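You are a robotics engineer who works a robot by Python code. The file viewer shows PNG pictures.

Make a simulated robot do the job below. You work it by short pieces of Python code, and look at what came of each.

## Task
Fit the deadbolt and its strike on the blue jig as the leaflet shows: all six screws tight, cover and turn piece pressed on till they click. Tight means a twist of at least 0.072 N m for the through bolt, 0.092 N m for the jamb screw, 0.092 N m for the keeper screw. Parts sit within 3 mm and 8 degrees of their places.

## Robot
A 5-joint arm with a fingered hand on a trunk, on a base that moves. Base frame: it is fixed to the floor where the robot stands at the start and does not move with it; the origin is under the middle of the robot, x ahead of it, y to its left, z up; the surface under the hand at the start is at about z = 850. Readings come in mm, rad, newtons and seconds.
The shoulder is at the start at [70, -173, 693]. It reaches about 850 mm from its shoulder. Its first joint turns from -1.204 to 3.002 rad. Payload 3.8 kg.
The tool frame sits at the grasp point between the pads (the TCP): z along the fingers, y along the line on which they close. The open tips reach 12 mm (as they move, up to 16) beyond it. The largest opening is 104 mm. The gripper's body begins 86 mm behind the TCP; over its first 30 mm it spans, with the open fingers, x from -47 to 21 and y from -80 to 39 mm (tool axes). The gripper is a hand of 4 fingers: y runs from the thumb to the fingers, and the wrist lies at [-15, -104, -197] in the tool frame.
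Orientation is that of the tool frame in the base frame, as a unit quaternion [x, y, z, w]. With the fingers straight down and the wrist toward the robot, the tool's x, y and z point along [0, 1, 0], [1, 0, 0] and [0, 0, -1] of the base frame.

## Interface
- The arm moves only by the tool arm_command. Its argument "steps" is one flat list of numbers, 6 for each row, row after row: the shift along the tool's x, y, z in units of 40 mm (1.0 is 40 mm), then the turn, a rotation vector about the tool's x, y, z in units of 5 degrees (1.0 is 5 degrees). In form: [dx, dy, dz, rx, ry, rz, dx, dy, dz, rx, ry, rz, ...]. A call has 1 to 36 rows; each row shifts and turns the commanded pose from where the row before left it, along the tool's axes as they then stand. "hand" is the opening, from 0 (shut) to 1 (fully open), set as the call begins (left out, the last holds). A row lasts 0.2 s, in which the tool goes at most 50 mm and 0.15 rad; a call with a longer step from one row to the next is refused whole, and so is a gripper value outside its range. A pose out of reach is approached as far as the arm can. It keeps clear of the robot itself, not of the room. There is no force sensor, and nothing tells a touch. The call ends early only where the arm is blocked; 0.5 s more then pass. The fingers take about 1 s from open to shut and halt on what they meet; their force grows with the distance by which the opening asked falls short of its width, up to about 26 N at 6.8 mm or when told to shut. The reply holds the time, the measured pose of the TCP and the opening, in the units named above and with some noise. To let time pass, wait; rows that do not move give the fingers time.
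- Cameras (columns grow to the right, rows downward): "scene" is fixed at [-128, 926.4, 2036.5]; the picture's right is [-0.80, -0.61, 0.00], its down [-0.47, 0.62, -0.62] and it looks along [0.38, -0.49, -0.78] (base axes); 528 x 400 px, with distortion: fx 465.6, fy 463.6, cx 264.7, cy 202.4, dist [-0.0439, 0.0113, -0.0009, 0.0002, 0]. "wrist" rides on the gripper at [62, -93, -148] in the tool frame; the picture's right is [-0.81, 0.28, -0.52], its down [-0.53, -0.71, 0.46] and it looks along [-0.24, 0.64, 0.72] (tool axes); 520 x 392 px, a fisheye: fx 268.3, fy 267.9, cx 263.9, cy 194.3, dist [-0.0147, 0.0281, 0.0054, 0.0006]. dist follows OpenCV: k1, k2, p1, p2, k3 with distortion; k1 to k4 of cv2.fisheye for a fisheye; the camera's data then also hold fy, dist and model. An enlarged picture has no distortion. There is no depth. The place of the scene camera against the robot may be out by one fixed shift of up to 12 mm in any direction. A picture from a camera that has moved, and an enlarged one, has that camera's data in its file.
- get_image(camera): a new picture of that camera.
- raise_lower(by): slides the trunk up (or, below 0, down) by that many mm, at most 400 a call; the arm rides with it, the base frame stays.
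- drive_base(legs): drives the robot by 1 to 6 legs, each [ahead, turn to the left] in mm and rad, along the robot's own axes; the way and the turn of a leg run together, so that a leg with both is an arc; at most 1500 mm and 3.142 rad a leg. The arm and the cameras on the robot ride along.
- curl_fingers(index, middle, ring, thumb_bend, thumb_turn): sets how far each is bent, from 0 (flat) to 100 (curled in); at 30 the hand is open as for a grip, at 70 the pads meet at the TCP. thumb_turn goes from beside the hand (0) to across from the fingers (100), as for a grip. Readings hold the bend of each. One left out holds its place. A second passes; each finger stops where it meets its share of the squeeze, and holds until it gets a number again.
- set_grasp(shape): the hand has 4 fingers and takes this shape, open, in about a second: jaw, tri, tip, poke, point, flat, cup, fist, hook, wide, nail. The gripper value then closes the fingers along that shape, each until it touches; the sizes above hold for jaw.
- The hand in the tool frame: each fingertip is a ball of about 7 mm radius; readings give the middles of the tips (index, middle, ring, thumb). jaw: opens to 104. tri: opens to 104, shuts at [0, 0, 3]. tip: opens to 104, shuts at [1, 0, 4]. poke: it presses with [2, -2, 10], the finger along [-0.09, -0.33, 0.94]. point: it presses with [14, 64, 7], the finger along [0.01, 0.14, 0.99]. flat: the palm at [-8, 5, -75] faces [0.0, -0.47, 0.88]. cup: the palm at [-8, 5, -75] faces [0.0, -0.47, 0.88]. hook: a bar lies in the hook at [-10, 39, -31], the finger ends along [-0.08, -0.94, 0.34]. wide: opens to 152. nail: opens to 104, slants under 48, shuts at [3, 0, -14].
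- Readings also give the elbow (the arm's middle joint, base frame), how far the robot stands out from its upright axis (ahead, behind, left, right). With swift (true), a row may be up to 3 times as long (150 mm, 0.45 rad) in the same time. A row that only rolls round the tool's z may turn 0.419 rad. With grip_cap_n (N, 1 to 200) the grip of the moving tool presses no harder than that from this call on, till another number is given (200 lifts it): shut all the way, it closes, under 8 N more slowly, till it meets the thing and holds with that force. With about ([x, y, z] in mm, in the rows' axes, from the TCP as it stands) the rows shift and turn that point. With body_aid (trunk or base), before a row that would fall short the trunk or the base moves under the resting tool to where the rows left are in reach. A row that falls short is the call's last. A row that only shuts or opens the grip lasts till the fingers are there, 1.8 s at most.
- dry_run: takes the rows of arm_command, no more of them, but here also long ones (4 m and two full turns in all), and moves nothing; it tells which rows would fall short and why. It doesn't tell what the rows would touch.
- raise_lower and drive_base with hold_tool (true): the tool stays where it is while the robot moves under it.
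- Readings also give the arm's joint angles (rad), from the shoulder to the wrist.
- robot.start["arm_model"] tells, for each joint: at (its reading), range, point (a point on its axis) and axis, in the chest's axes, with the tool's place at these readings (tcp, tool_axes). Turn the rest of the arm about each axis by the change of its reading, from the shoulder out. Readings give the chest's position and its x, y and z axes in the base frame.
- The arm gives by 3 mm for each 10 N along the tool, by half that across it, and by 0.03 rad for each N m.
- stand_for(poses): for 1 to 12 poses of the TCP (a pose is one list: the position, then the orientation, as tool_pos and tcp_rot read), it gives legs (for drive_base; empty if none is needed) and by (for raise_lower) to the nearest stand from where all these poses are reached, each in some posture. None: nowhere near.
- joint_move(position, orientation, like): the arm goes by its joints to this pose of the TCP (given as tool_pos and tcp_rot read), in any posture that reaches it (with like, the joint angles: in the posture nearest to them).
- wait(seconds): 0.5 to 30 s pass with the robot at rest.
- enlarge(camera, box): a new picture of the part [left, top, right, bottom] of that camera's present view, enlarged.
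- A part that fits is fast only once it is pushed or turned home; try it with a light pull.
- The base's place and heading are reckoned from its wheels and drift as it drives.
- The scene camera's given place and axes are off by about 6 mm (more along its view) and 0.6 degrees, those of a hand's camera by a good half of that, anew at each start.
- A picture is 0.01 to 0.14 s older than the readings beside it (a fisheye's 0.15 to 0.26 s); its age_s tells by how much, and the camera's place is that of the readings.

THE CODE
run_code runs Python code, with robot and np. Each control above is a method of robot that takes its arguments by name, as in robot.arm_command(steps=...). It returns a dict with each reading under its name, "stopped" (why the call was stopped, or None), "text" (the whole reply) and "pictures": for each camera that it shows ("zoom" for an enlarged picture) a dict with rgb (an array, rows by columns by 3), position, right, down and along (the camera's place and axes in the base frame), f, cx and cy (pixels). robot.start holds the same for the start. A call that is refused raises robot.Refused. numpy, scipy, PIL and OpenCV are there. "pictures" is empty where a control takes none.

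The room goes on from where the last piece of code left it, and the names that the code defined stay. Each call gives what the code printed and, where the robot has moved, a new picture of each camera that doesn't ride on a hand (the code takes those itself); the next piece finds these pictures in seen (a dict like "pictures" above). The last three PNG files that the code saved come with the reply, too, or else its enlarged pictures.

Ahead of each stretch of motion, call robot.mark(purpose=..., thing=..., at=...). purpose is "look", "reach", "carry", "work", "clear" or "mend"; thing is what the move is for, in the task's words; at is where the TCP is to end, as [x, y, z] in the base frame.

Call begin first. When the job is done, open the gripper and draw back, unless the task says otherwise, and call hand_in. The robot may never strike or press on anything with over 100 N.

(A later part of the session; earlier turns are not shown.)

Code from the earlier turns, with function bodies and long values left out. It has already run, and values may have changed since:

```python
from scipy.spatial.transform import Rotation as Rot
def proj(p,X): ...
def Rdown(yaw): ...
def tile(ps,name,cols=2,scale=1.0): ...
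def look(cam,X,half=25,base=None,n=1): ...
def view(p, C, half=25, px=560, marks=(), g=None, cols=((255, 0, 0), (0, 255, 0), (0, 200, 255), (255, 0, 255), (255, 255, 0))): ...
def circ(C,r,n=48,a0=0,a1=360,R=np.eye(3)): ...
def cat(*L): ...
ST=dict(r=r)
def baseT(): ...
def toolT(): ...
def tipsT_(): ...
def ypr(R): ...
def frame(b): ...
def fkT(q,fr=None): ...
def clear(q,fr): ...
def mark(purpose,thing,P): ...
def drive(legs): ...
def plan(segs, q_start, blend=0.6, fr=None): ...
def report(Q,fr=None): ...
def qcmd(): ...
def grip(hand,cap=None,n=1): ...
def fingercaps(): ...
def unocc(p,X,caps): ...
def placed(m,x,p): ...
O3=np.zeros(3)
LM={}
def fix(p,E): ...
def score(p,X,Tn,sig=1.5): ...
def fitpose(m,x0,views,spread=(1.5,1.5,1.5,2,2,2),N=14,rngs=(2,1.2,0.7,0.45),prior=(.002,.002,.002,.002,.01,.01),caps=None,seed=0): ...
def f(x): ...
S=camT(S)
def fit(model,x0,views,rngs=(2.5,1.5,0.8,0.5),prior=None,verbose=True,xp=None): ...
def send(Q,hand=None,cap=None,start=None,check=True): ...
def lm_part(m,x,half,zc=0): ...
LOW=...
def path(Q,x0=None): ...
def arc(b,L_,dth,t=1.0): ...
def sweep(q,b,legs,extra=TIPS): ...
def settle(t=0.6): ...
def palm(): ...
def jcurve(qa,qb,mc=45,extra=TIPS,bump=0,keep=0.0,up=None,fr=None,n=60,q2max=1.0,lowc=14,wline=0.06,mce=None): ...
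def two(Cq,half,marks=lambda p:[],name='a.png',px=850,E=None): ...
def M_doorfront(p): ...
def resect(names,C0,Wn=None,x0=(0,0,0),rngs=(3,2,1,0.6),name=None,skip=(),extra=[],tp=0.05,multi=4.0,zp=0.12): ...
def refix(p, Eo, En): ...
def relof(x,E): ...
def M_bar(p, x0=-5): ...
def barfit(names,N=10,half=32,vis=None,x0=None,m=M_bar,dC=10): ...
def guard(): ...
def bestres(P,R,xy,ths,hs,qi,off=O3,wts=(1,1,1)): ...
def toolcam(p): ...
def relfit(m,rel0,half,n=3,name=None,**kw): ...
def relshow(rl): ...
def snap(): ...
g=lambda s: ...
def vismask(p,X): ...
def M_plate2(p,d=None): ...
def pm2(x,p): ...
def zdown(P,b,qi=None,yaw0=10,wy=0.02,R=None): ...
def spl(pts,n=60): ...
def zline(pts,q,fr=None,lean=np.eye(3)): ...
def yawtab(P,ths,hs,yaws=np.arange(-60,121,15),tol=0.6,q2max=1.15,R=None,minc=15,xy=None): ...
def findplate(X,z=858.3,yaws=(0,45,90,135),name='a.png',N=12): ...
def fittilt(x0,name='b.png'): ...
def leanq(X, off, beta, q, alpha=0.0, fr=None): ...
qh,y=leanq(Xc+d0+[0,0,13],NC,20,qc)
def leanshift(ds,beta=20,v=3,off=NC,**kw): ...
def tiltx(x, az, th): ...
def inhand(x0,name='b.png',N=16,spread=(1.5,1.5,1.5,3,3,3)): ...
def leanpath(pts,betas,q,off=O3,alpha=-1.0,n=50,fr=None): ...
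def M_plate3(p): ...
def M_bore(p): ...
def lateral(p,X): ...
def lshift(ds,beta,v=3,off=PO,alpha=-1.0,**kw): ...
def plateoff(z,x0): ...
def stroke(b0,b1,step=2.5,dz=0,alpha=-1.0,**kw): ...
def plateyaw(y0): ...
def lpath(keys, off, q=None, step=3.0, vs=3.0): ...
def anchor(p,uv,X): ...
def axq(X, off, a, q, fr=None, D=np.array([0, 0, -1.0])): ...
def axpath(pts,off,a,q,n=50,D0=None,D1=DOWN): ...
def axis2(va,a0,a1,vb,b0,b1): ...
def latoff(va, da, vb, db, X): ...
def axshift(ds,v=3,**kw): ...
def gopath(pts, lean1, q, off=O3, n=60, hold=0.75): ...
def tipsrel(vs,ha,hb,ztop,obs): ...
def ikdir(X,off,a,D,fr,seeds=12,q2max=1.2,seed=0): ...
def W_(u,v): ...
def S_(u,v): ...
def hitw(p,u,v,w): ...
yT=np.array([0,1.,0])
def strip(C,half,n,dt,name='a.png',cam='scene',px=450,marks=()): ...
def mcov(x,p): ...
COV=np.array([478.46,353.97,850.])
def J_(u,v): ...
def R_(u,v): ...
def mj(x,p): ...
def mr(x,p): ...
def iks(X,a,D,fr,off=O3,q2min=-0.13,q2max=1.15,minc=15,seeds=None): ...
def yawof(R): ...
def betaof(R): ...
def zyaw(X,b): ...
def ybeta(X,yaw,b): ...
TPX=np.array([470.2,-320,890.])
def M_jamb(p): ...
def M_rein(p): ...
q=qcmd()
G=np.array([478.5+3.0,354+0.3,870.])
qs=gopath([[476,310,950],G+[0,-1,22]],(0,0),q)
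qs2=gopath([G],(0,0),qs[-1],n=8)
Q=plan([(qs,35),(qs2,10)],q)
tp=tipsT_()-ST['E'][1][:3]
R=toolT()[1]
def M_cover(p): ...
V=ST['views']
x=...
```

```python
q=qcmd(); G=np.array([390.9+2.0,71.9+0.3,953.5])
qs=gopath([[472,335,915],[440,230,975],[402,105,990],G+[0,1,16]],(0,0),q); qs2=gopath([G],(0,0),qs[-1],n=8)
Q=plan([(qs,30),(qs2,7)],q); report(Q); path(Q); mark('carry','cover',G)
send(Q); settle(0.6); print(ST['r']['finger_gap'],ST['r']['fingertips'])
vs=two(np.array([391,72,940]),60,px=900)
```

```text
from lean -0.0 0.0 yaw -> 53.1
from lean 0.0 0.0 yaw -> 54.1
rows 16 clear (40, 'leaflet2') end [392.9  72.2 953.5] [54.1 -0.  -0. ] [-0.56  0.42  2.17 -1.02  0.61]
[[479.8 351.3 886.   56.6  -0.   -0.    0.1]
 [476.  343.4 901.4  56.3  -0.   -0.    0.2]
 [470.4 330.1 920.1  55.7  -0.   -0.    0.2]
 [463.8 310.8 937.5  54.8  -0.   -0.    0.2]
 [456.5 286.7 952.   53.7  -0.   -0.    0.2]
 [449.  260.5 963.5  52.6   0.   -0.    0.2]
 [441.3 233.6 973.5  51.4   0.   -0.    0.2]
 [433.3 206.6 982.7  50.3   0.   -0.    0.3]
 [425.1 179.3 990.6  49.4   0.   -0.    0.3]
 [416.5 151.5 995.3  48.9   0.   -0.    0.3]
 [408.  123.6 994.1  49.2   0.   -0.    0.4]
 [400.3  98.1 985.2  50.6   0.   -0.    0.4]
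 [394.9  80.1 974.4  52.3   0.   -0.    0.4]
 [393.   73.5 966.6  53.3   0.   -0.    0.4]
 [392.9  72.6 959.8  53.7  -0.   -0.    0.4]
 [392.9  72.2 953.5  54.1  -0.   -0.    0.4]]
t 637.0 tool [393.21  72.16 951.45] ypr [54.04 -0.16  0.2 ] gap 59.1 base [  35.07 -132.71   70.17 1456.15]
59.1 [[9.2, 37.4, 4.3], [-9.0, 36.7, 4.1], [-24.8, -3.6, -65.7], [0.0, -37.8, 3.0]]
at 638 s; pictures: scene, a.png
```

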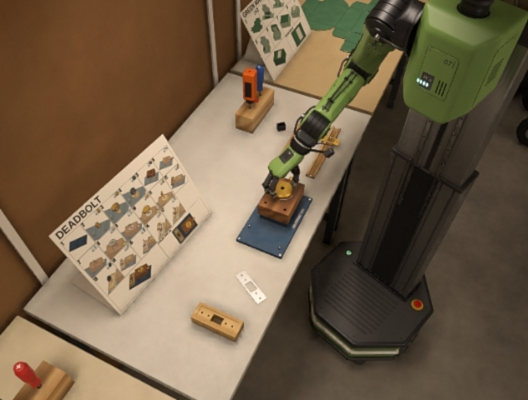

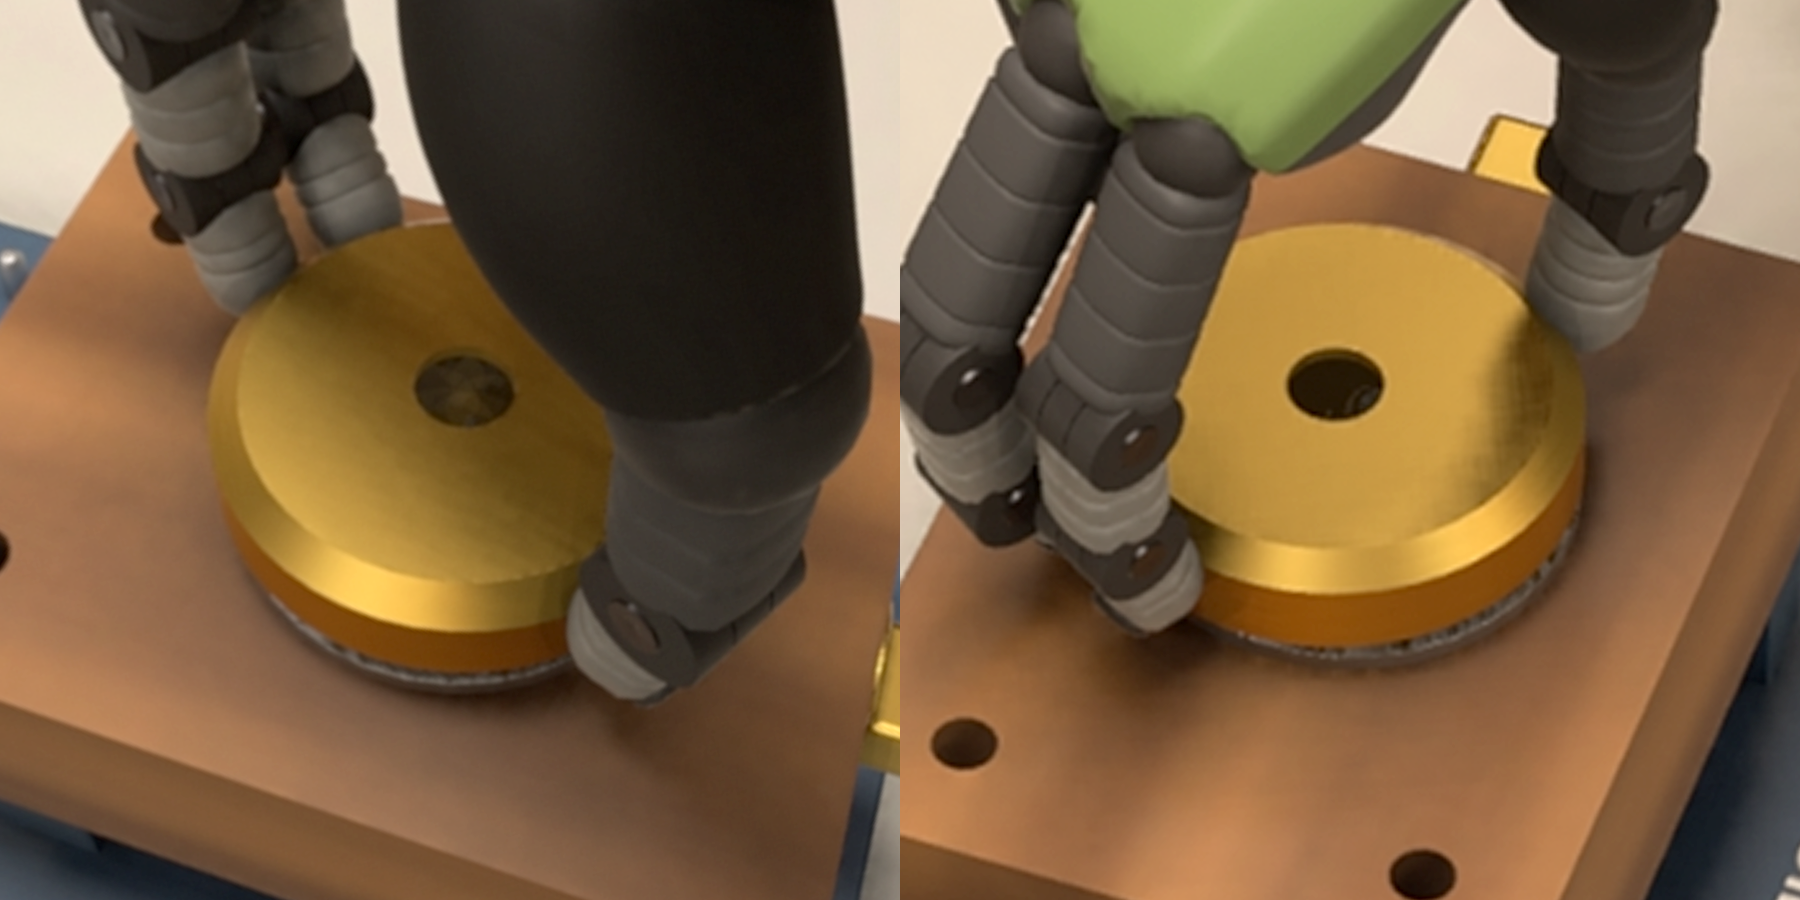

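```python
import io,contextlib
def selfres(p,models,C0,x0=(0,0,0),caps=None,rngs=(3,2,1,0.6),rp=2.5,starts=1):
    # correct the camera of this one picture by landmarks seen in it
    caps=fingercaps()+palm()[:1] if caps is None else caps; x0=np.asarray(x0,float); C0=np.asarray(C0,float)
    X,Tn=cat(*[m(p) for m in models]); uv=proj(p,X+x0); H,Wd=p['rgb'].shape[:2]
    ok=unocc(p,X+x0,caps)&(uv[:,0]>12)&(uv[:,0]<Wd-12)&(uv[:,1]>12)&(uv[:,1]<H-12); X,Tn=X[ok],Tn[ok]
    def mod(x,p): dR=Rot.from_rotvec(np.radians(x[3:])).as_matrix(); return C0+(X-C0)@dR.T+x[:3],Tn@dR.T
    rg=np.random.default_rng(0); out=[]
    for i in range(starts):
        s=x0+(rg.normal(size=3)*1.8 if i else 0)
        x=fit(mod,np.r_[s,0,0,0],[p],rngs,prior=(.03,.03,.03,rp,rp,1.0),verbose=False,xp=np.r_[x0,0,0,0]); out.append((float(score(p,*mod(x,p),1.5))/len(X),x))
    sc,x=max(out,key=lambda o:o[0]); print('selfres',x.round(2),'score',round(sc,2),'n',len(X))
    o=fix(p,(C0,x)); o['lm']=X; return o,(C0,x)
def M_doortop(p):
    X,Tn=LM['door']['m'](p); k=(abs(X[:,2]-930.8)<0.5)&(np.linalg.norm(X[:,:2]-[390.8,72.2],axis=1)>30); return X[k],Tn[k]
pw=look('wrist',np.array([391,80,935.]),95,None,3); ps=look('scene',np.array([391,72,940.]),60,S,6)
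cc=[(np.array([391,72,941.]),np.array([391,72,943.]),34)]
pwf,E=selfres(pw,[M_doortop],[391,72,935],(2,0,2),caps=fingercaps()+palm()[:1]+cc,starts=6); ST['E']=E
x=fitpose(M_cover,[391.5,72,938,0,0,0],[pwf,ps],spread=(1,1,1,0,1,1),N=10,prior=(.002,.002,.002,50,.01,.01),caps=fingercaps()+palm()[:1])
tile([view(pwf,[391,78,935],80,950,marks=[pwf['lm'],ST['mod'](pwf)[0],circ([390.9,71.92,933.8],31,60)[0]]),view(ps,[391,72,940],50,950,marks=[ST['mod'](ps)[0],circ([390.9,71.92,933.8],31,60)[0],circ([390.9,71.92,930.8],31,60)[0]])],'a.png',2)
```

```text
selfres [ 1.94 -0.38  1.69 -0.01  0.    0.15] score 0.83 n 78
  score 0.563 [391.71  72.28 937.9   -0.     0.74   1.12]
  score 0.561 [391.82  72.46 938.07   0.     0.85   0.66]
  score 0.556 [392.46  72.62 937.92   0.     0.76   1.13]
at 638 s; pictures: a.png
```

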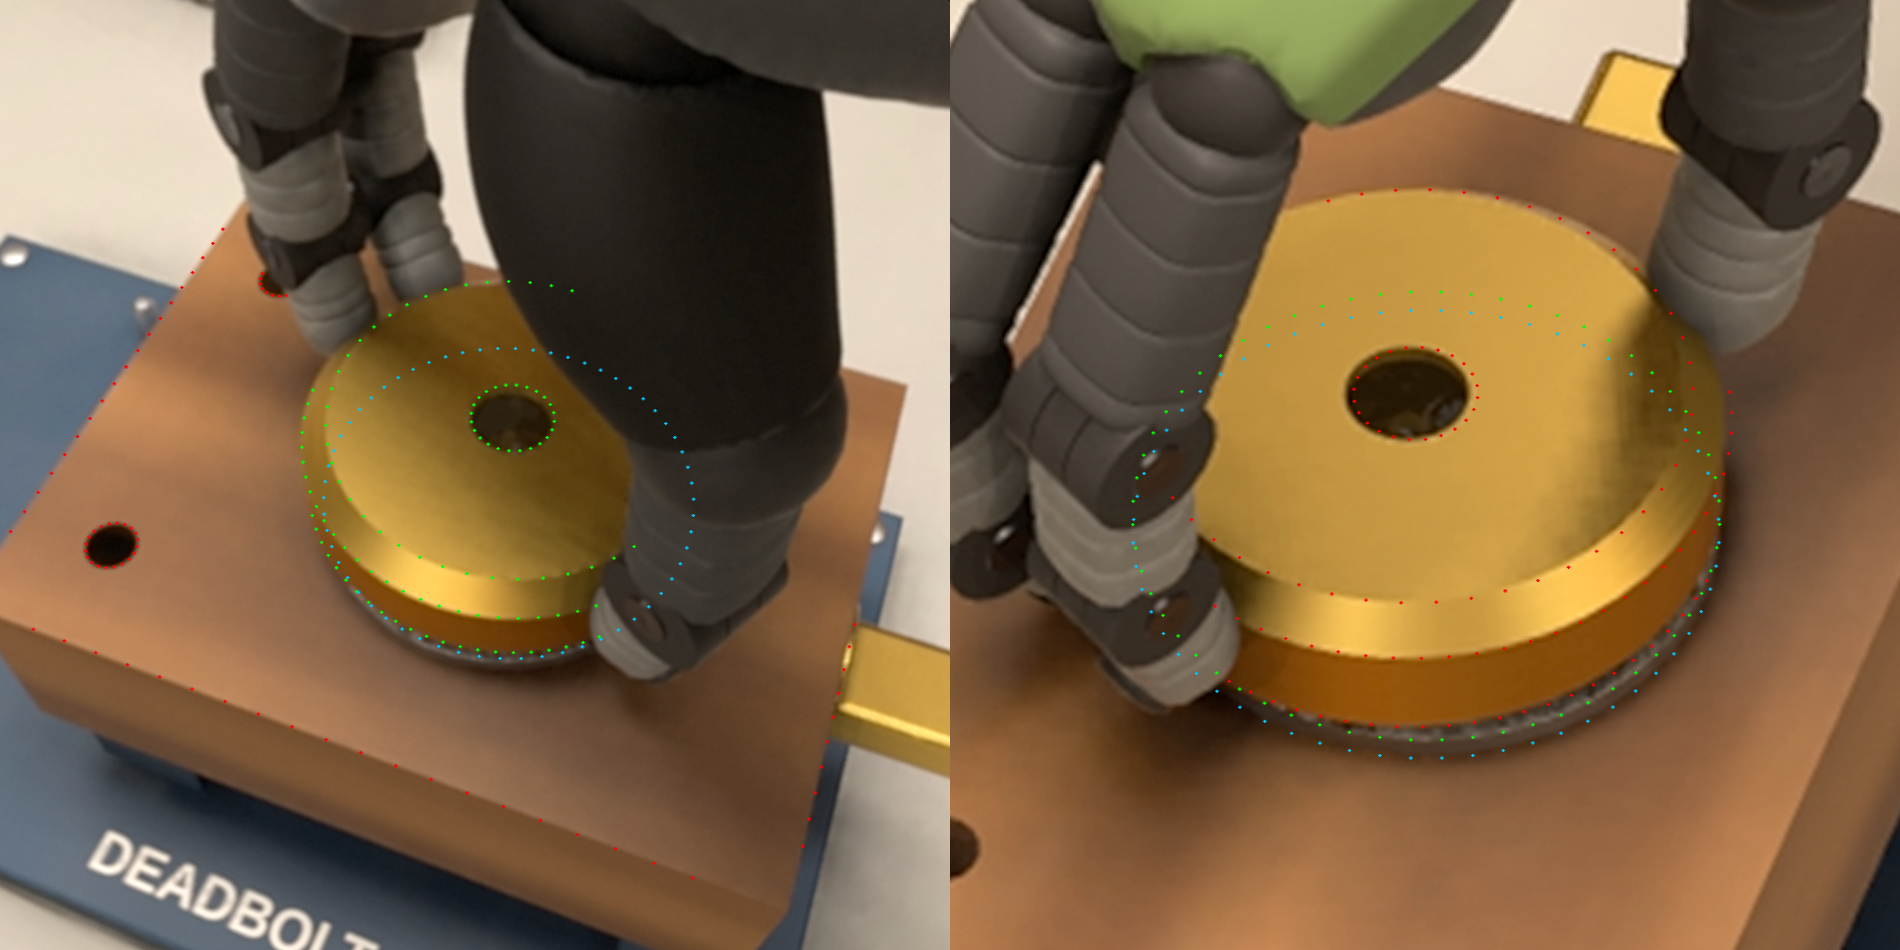

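```python
def covmeas(z0):
    pw=look('wrist',np.array([391,80,935.]),95,None,3); ps=look('scene',np.array([391,72,940.]),60,S,6)
    cc=[(np.array([391,72,z0+3.]),np.array([391,72,z0+5.]),34)]
    pwf,E=selfres(pw,[M_doortop],[391,72,935],ST['E'][1][:3],caps=fingercaps()+palm()[:1]+cc,starts=4); rows=[]; ims=[]
    for p in (pwf,ps):
        with contextlib.redirect_stdout(io.StringIO()):
            x=fitpose(M_cover,[391,72,z0,0,0.5,0.5],[p],spread=(1,1,0,0,1,1),N=8,prior=(.002,.002,50,50,.01,.01),caps=fingercaps()+palm()[:1])
        l=lateral(p,x); rows.append((l,(x[:2]-[390.85,71.85])@l)); print(p['cam'],x.round(2)); ims.append(view(p,[391,72,940],48,900,marks=[ST['mod'](p)[0]]))
    o=np.linalg.solve([r[0] for r in rows],[r[1] for r in rows]); print('offset',o.round(2),[r[0].round(2) for r in rows]); tile(ims,'a.png',2); return o
lshift([[-1.8,-0.8,-1.3],[0,0,-1.3]],0,v=3,off=O3,alpha=0); settle(0.5)
o=covmeas(935.4)
```

```text
t 638.2 tool [390.92  71.9  949.65] ypr [54.63 -0.06  0.15] gap 59.1 base [  34.97 -132.69   70.17 1456.15]
selfres [ 2.55  0.36  0.37 -0.02  0.02  0.19] score 0.82 n 70
wrist [391.01  71.97 935.4    0.     1.67   0.93]
scene [391.91  71.7  935.4    0.     0.61   0.94]
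offset [0.86 0.36] [array([ 0.33, -0.94]), array([-0.93, -0.36])]
at 639 s; pictures: scene, a.png
```

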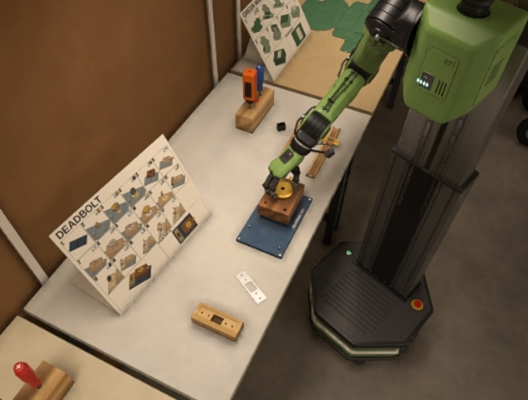

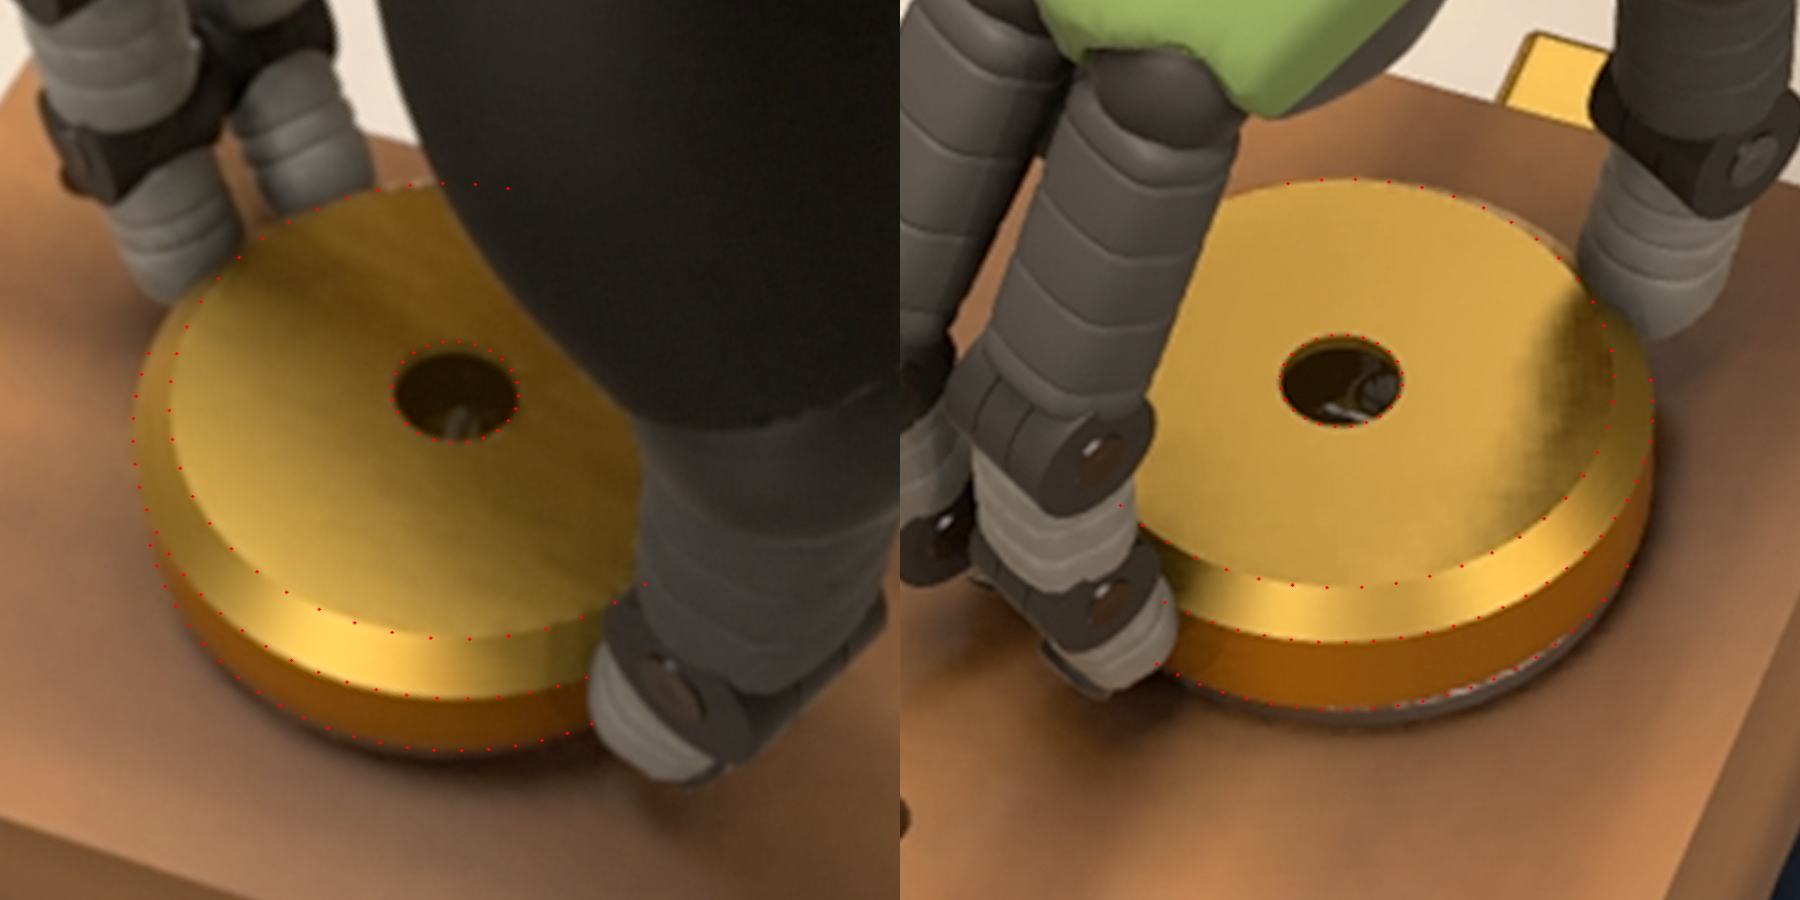

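```python
mark('work','cover',ST['cmd'][0]-[0,0,8])
lshift([[-0.95,-0.4,-0.3],[0,0,-0.5],[0,0,-6.7]],0,v=1.7,off=O3,alpha=0); settle(0.6); print(ST['cmd'][0],ST['r']['fingertips'])
o=covmeas(931.5)
```

```text
t 640.2 tool [390.74  72.55 945.25] ypr [54.99 -0.02  0.26] gap 59.4 base [  35.11 -134.04   70.16 1457.15]
[390.15  71.   943.4 ] [[9.2, 37.4, 4.3], [-9.0, 37.6, 4.9], [-24.8, -3.6, -65.7], [0.0, -37.8, 3.0]]
selfres [ 2.45  0.52  0.93 -0.02  0.01  0.19] score 0.8 n 72
wrist [389.78  71.78 931.5    0.     0.46   0.01]
scene [390.79  72.24 931.5    0.    -0.15  -0.17]
offset [-0.02  0.31] [array([ 0.34, -0.94]), array([-0.93, -0.36])]
at 641 s; pictures: scene, a.png
```

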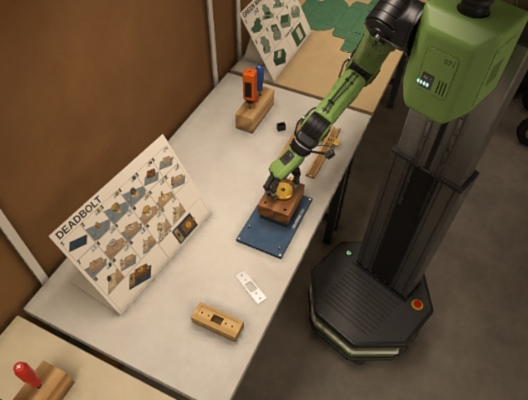

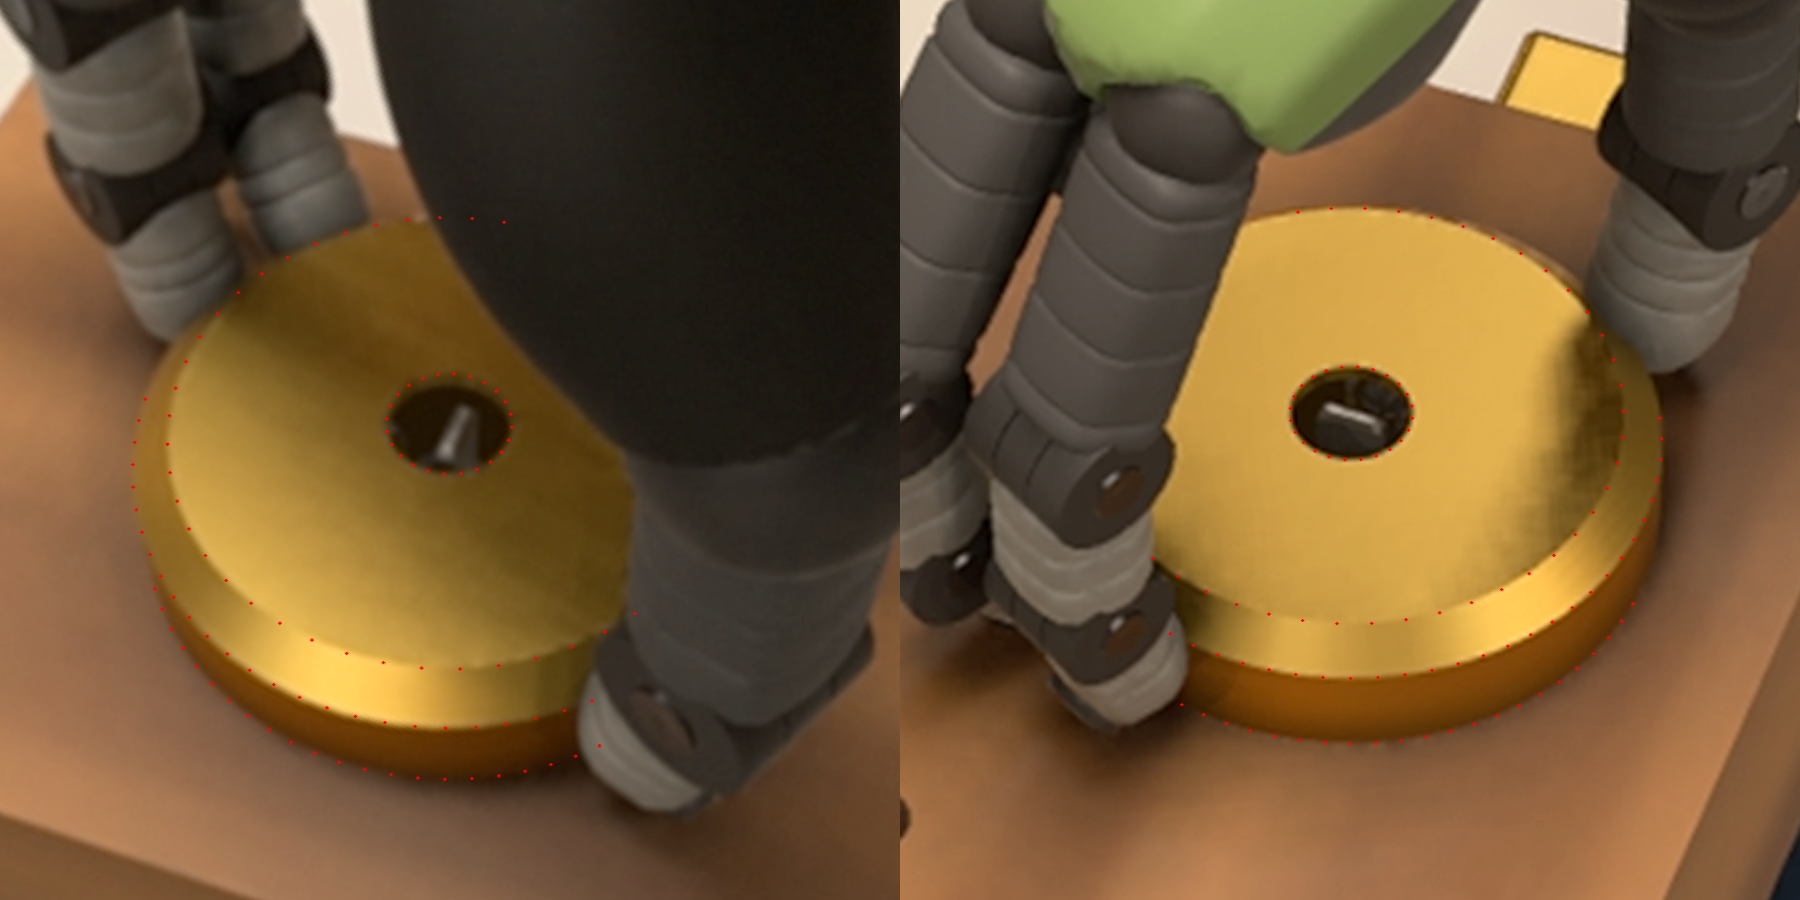

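```python
ps0=look('scene',np.array([391,72,940.]),45,S,6)
mark('reach','cover',[391,72,963])
grip(70/104,cap=200)
lshift([[0.3,0.3,10],[0.3,0.3,13]],0,v=12,off=O3,alpha=0)
lshift([[0,0,-0.1]]*4,0,v=3,off=O3,alpha=0,hand=28/104); settle(0.6); print(ST['cmd'][0],ST['r']['fingertips'])
Z0=ST['cmd'][0][2]
mark('work','cover',[391,72,952])
lshift([[0,0,-6],[0,0,-8]],0,v=2.5,off=O3,alpha=0); settle(0.5); print(ST['cmd'][0],toolT()[0],ST['r']['fingertips'])
ps1=look('scene',np.array([391,72,940.]),45,S,6); pw=look('wrist',np.array([391,72,942.]),50,None,2)
tile([view(pw,[392,72,942],45,800),view(ps1,[391,72,940],45,800,marks=[placed(M_cover,[390.85,71.9,930.8,0,0,0],ps1)[0]])],'a.png',2)
```

```text
t 641.9 tool [390.23  71.02 944.45] ypr [55.1  -0.17  0.2 ] gap 69.6 base [  35.15 -133.85   70.17 1457.05]
[[9.1, 42.3, 4.3], [-8.9, 43.3, 3.8], [-24.8, -3.6, -65.7], [0.3, -42.5, 3.0]] [43.0, 42.0, 100.0, 44.0, 99.0]
t 643.0 tool [391.65  70.94 964.35] ypr [53.93 -0.01  0.26] gap 69.8 base [  35.32 -133.99   70.17 1457.05]
t 644.8 tool [390.86  72.12 965.15] ypr [53.93  0.09  0.21] gap 27.1 base [  35.25 -133.87   70.17 1457.05]
[390.75  71.6  966.  ] [[9.5, 21.8, 4.2], [-8.9, 21.4, 4.2], [-25.4, -7.1, -54.7], [1.1, -22.4, 3.5]]
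t 647.3 tool [388.51  72.59 957.55] ypr [54.51 -0.12  0.3 ] gap 28.9 base [  35.09 -135.16   70.15 1456.55]
[390.75  71.6  952.  ] [387.546  71.859 958.65 ] [[8.3, 21.1, 4.0], [-8.6, 19.5, 2.7], [-25.4, -6.9, -56.6], [-2.6, -20.4, 3.2]]
at 648 s; pictures: scene, a.png
```

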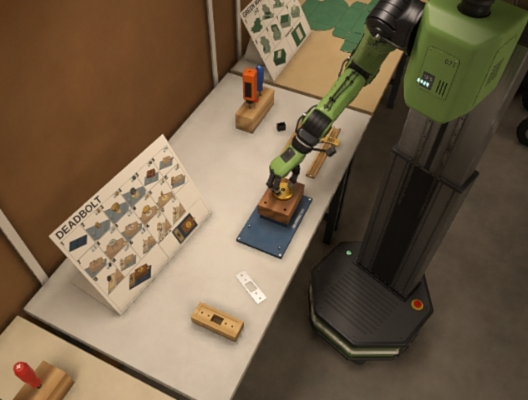

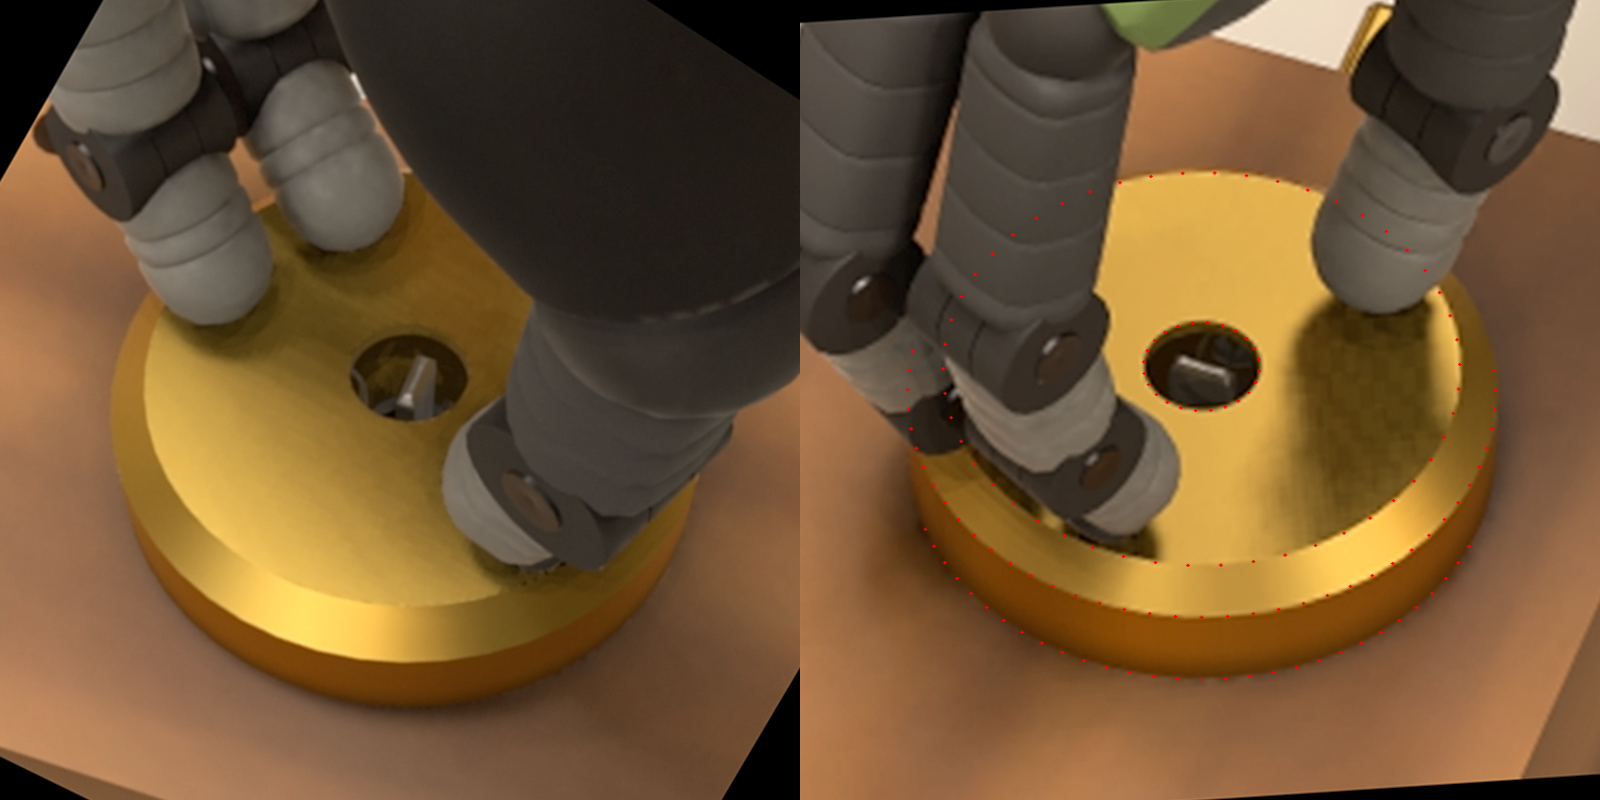

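```python
lshift([[0,0,-3]],0,v=3,off=O3,alpha=0); settle(0.5); print(toolT()[0]-ST['cmd'][0])
mark('reach','cover',[390.5,71.3,944.6])
lshift([[0,0,16]],0,v=8,off=O3,alpha=0)
lshift([[0,0,0.1]]*3+[[-0.2,-0.3,-20.7]],0,v=7,off=O3,alpha=0,hand=76/104)
grip(0,cap=5); settle(0.5); print(ST['cmd'][0],ST['r']['finger_gap'],ST['r']['fingertips'])
mark('work','cover',[390.5,71.3,950])
lshift([[0,0,4.5]],0,v=1.5,off=O3,alpha=0); settle(0.5); print(toolT()[0]-ST['cmd'][0],ST['r']['finger_gap'],ST['r']['fingertips'])
ps1=look('scene',np.array([391,72,940.]),45,S,6); pw=look('wrist',np.array([391,72,942.]),50,None,2)
tile([view(pw,[392,72,942],50,800),view(ps1,[391,72,940],45,800,marks=[placed(M_cover,[390.85,71.9,930.8,0,0,0],ps1)[0]])],'a.png',2)
```

```text
t 648.5 tool [384.68  72.33 957.25] ypr [54.74  0.03  0.36] gap 26.7 base [  33.95 -135.24   70.16 1456.35]
[-6.146  0.845  8.35 ]
t 650.0 tool [390.37  72.22 964.85] ypr [53.57 -0.21  0.09] gap 27.9 base [  34.91 -134.52   70.18 1456.35]
t 651.7 tool [391.27  71.63 944.45] ypr [54.85 -0.21  0.09] gap 73.8 base [  35.01 -134.53   70.17 1456.35]
t 653.0 tool [391.37  71.61 944.65] ypr [54.74 -0.21  0.09] gap 60.8 base [  35.23 -134.48   70.17 1456.45]
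[[8.6, 37.4, 4.8], [-9.0, 37.9, 3.4], [-24.7, -7.6, -59.7], [0.3, -38.8, 2.4]] [47.0, 46.0, 98.0, 47.0, 100.0]
[390.55  71.3  944.6 ] 60.4 [[8.6, 37.4, 4.8], [-9.0, 37.9, 3.4], [-24.4, -6.5, -62.4], [0.3, -38.8, 2.4]]
t 654.5 tool [390.14  71.04 947.55] ypr [54.74 -0.21  0.09] gap 60.7 base [  36.11 -132.61   70.17 1456.05]
[-0.414 -0.262 -1.45 ] 60.7 [[8.6, 37.4, 4.8], [-9.0, 37.9, 3.4], [-25.5, -5.4, -64.0], [0.3, -38.8, 2.4]]
at 655 s; pictures: scene, a.png
```

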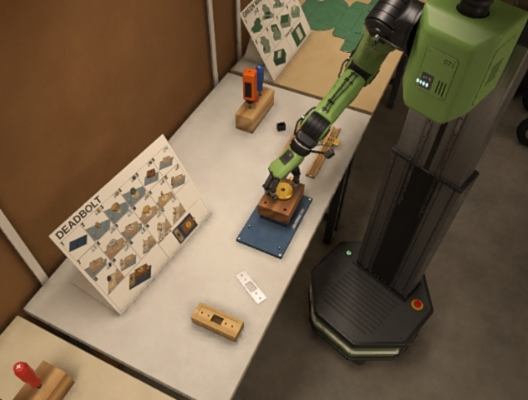

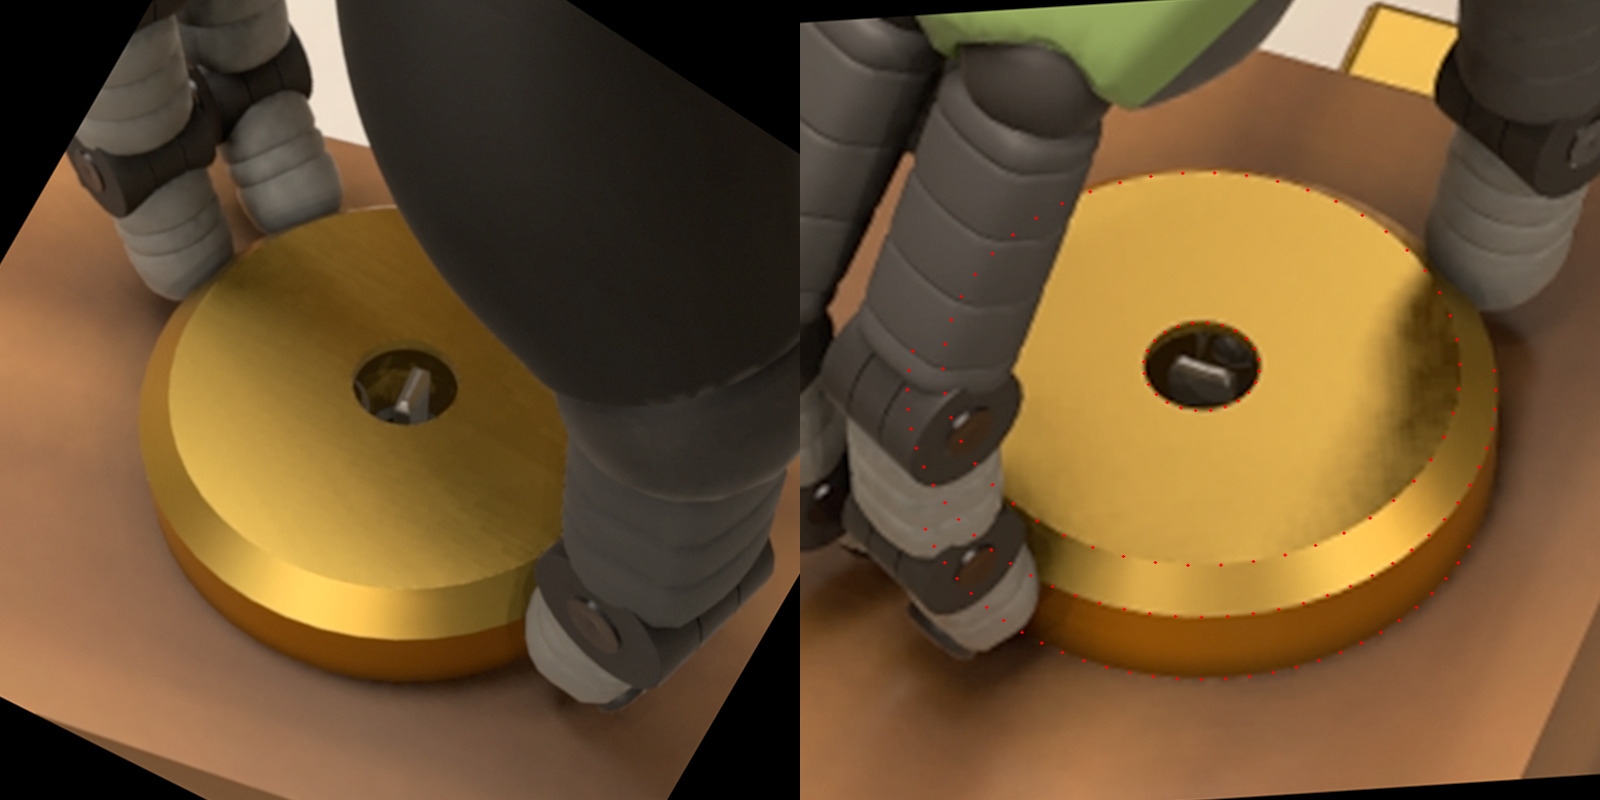

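```python
mark('clear','cover',[395,60,1000])
grip(72/104,cap=200)
q=qcmd(); qs=gopath([[391,71,970],[398,62,1000]],(0,0),q); send(plan([(qs,25)],q))
LOW['tail']=([357,38,900.],[425,106,947]); LOW.pop('cover',None); LM.pop('cover',None)
LM['cov2']=lm_part(M_cover,[390.85,71.9,930.8,0,0,0],40,10)
b=baseT(); print(b)
for th in (36,38,40,42,44):
    print(th,[round(ybeta(TPX,90,[b[0],b[1],th,h])) if np.isfinite(ybeta(TPX,90,[b[0],b[1],th,h])) else None for h in (1420,1456,1485)])
for th in (52,54,56,58,60,64):
    print(th,[round(ybeta([391,72,965],90,[b[0],b[1],th,h])) if np.isfinite(ybeta([391,72,965],90,[b[0],b[1],th,h])) else None for h in (1420,1456,1485)])
p=look('scene',np.array([470,-320,882.]),35,S,6); tile([view(p,[470,-320,882],30,700)],'a.png',1)
```

```text
t 656.3 tool [391.04  71.98 948.85] ypr [54.74 -0.17  0.2 ] gap 72.2 base [  34.81 -134.5    70.17 1455.85]
[[8.7, 42.6, 4.2], [-9.4, 42.9, 4.3], [-24.9, -6.9, -56.2], [0.2, -43.9, 3.0]] [42.0, 42.0, 96.0, 42.0, 99.0]
from lean -0.0 -0.0 yaw -> 49.8
t 657.5 tool [ 398.21   61.38 1000.85] ypr [50.04 -0.16  0.2 ] gap 72.3 base [  34.91 -134.52   70.17 1455.85]
[  34.913 -134.515   70.17  1455.85 ]
36 [-29, -42, -50]
38 [-24, -37, -45]
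40 [None, -33, -41]
42 [None, -29, -37]
44 [None, -25, -33]
52 [-32, -32, -33]
54 [-31, -31, -31]
56 [-30, -30, -30]
58 [-29, -29, -29]
60 [-29, -28, -28]
64 [-27, -26, -26]
at 658 s; pictures: scene, a.png
```

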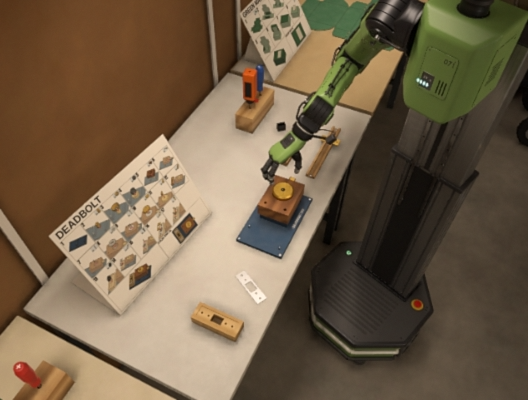

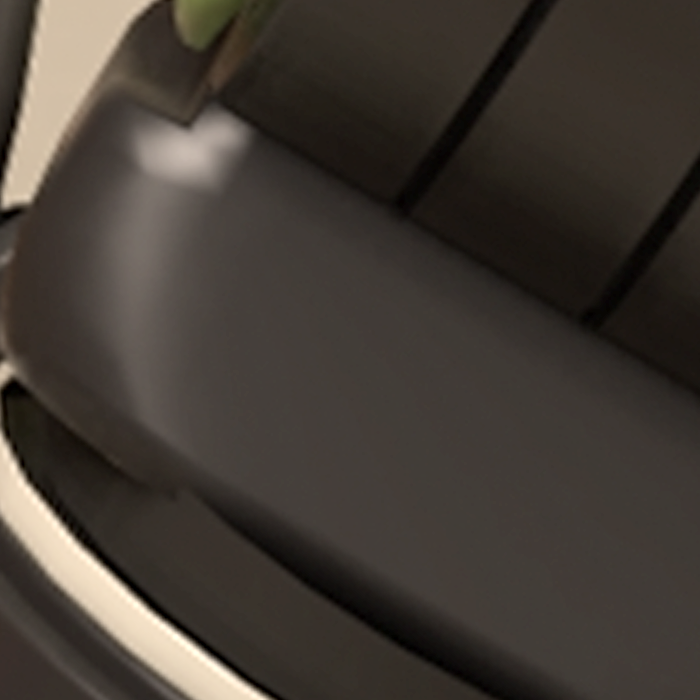

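```python
b=baseT(); b2=arc(b,0,-28.2); fr2=frame(b2); q=qcmd()
for z in (890,915,940):
    s=iks([470.2,-320,z],yT,[0,1,0],fr2); print(z,s[0].round(2),betaof(fkT(s[0],fr2)[1]).round(1),clear(s[0],fr2))
qh=iks([468,-318,925],yT,[0,1,0],fr2)[0]
sweep(q,b,[(0,-28.2)])
qs=jcurve(q,qh,fr=fr2,q2max=1.15); Q=plan([(qs,40)],q); report(Q,fr2); print(np.array([np.r_[fkT(x,fr2)[0],yawof(fkT(x,fr2)[1]),betaof(fkT(x,fr2)[1]),x] for x in Q]).round(2))
```

```text
890 [-0.95  0.9   1.6   0.22 -0.04] -28.6 (81, 'table')
915 [-1.05  1.1   1.67  0.21  0.23] -18.8 (111, 'table')
Traceback (most recent call last):
  File "code397", line 3, in <module>
    s=iks([470.2,-320,z],yT,[0,1,0],fr2); print(z,s[0].round(2),betaof(fkT(s[0],fr2)[1]).round(1),clear(s[0],fr2))
                                                  ~^^^
IndexError: list index out of range
at 658 s; pictures: scene
```

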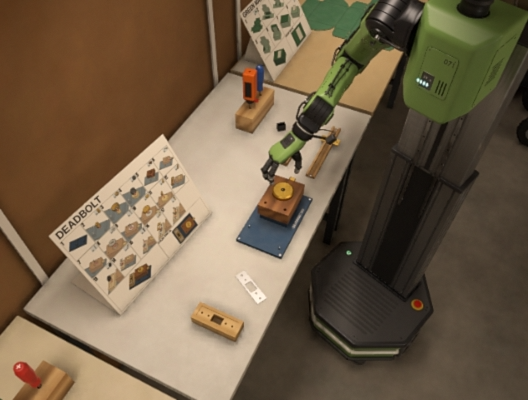

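```python
b2=arc(b,0,-33.7); frg=frame([*b2[:3],b2[3]-36]); fr2=frame(b2)
qh=iks([471,-319,890],yT,[0,1,0],frg)[0]; print(qh.round(2),betaof(fkT(qh,frg)[1]))
sweep(q,b,[(0,-33.7)])
qs=jcurve(q,qh,fr=fr2,q2max=1.1); Q=plan([(qs,40)],q); report(Q,fr2); print(np.array([np.r_[fkT(x,fr2)[0],yawof(fkT(x,fr2)[1]),betaof(fkT(x,fr2)[1]),x] for x in Q]).round(2))
```

```text
[-0.97  1.04  1.75  0.12  0.03] -28.19434173455368
sweep (139, 'drv') low 35 end [  34.9 -134.5   36.5 1455.8]
rows 14 clear (118, 'table') end [ 471. -319.  926.] [90.   27.07  0.  ] [-0.97  1.04  1.75  0.12  0.03]
[[ 446.71 -175.06  998.23   17.63   -0.72   -0.59    0.54    2.33   -1.17    0.76]
 [ 448.21 -181.93  994.71   21.51   -2.62   -0.62    0.57    2.31   -1.11    0.72]
 [ 450.19 -191.32  989.87   26.97   -5.28   -0.65    0.62    2.29   -1.03    0.67]
 [ 452.29 -201.72  984.41   33.22   -8.24   -0.69    0.68    2.27   -0.94    0.62]
 [ 454.33 -212.05  978.84   39.58  -11.11   -0.73    0.73    2.24   -0.85    0.56]
 [ 456.33 -222.38  973.1    45.99  -13.82   -0.77    0.78    2.2    -0.75    0.5 ]
 [ 458.34 -232.87  967.15   52.45  -16.33   -0.81    0.83    2.16   -0.65    0.44]
 [ 460.41 -243.73  960.93   58.95  -18.62   -0.84    0.88    2.12   -0.55    0.38]
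 [ 462.59 -255.31  954.4    65.48  -20.7    -0.87    0.93    2.07   -0.44    0.32]
 [ 464.96 -268.11  947.5    72.04  -22.61   -0.91    0.97    2.01   -0.32    0.25]
 [ 467.48 -282.89  940.18   78.6   -24.44   -0.93    1.01    1.94   -0.18    0.18]
 [ 469.65 -298.76  933.31   84.39  -26.15   -0.96    1.04    1.86   -0.04    0.11]
 [ 470.81 -312.66  928.22   88.49  -27.56   -0.97    1.05    1.79    0.07    0.05]
 [ 471.   -319.    926.     90.    -28.19   -0.97    1.04    1.75    0.12    0.03]]
at 658 s; pictures: none, as the robot has not moved
```

```python
mark('reach','turn piece',[471,-319,926])
drive([(0,-33.7)]); settle(0.5); q=qcmd(); b=baseT(); frg=frame([*b[:3],b[3]-36])
p=look('scene',np.array([470,-320,882.]),35,S,4); v0=view(p,[470,-320,882],30,600)
qh=iks([472,-319,890],yT,[0,1,0],frg)[0]; print(qh.round(2),betaof(fkT(qh,frg)[1]))
qs=jcurve(q,qh,q2max=1.1); Q=plan([(qs,40)],q); report(Q)
send(Q,hand=40/104); settle(0.6)
ST['E']=resect(list(LM),toolT()[0],None,(2,0,2),extra=palm()[:1],multi=5,name='b.png')
vs=two(np.array([470,-320,892.]),40,px=600); tile([vs[0],vs[1],v0],'a.png',3)
```

```text
base [  34.462 -134.732   36.929 1455.85 ]
[-0.98  1.06  1.75  0.13  0.06] -27.042682890139066
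rows 14 clear (118, 'table') end [ 472.  -318.8  926. ] [90.   26.05  0.01] [-0.98  1.06  1.75  0.13  0.06]
t 663.7 tool [ 472.94 -319.01  926.35] ypr [89.96 25.9   0.24] gap 38.7 base [  34.97 -134.22   36.94 1455.85]
resect [-1.62  1.77 -0.29 -0.    0.24 -0.14] scores [0.46, 0.46, 0.46, 0.46] {'js0': 0.6, 'js3': 0.03, 'pin0': 0.02, 'pin2': 0.06, 'door': 0.46, 'keeper': 0.89, 'rkA': 0.6, 'rkC': 0.49, 'rkB': 0.82, 'bs2': 0.53, 'ks2': 0.8, 'tb2': 0.01, 'doorF': 0.77, 'cov2': 0.44}
at 664 s; pictures: scene, b.png, a.png
```

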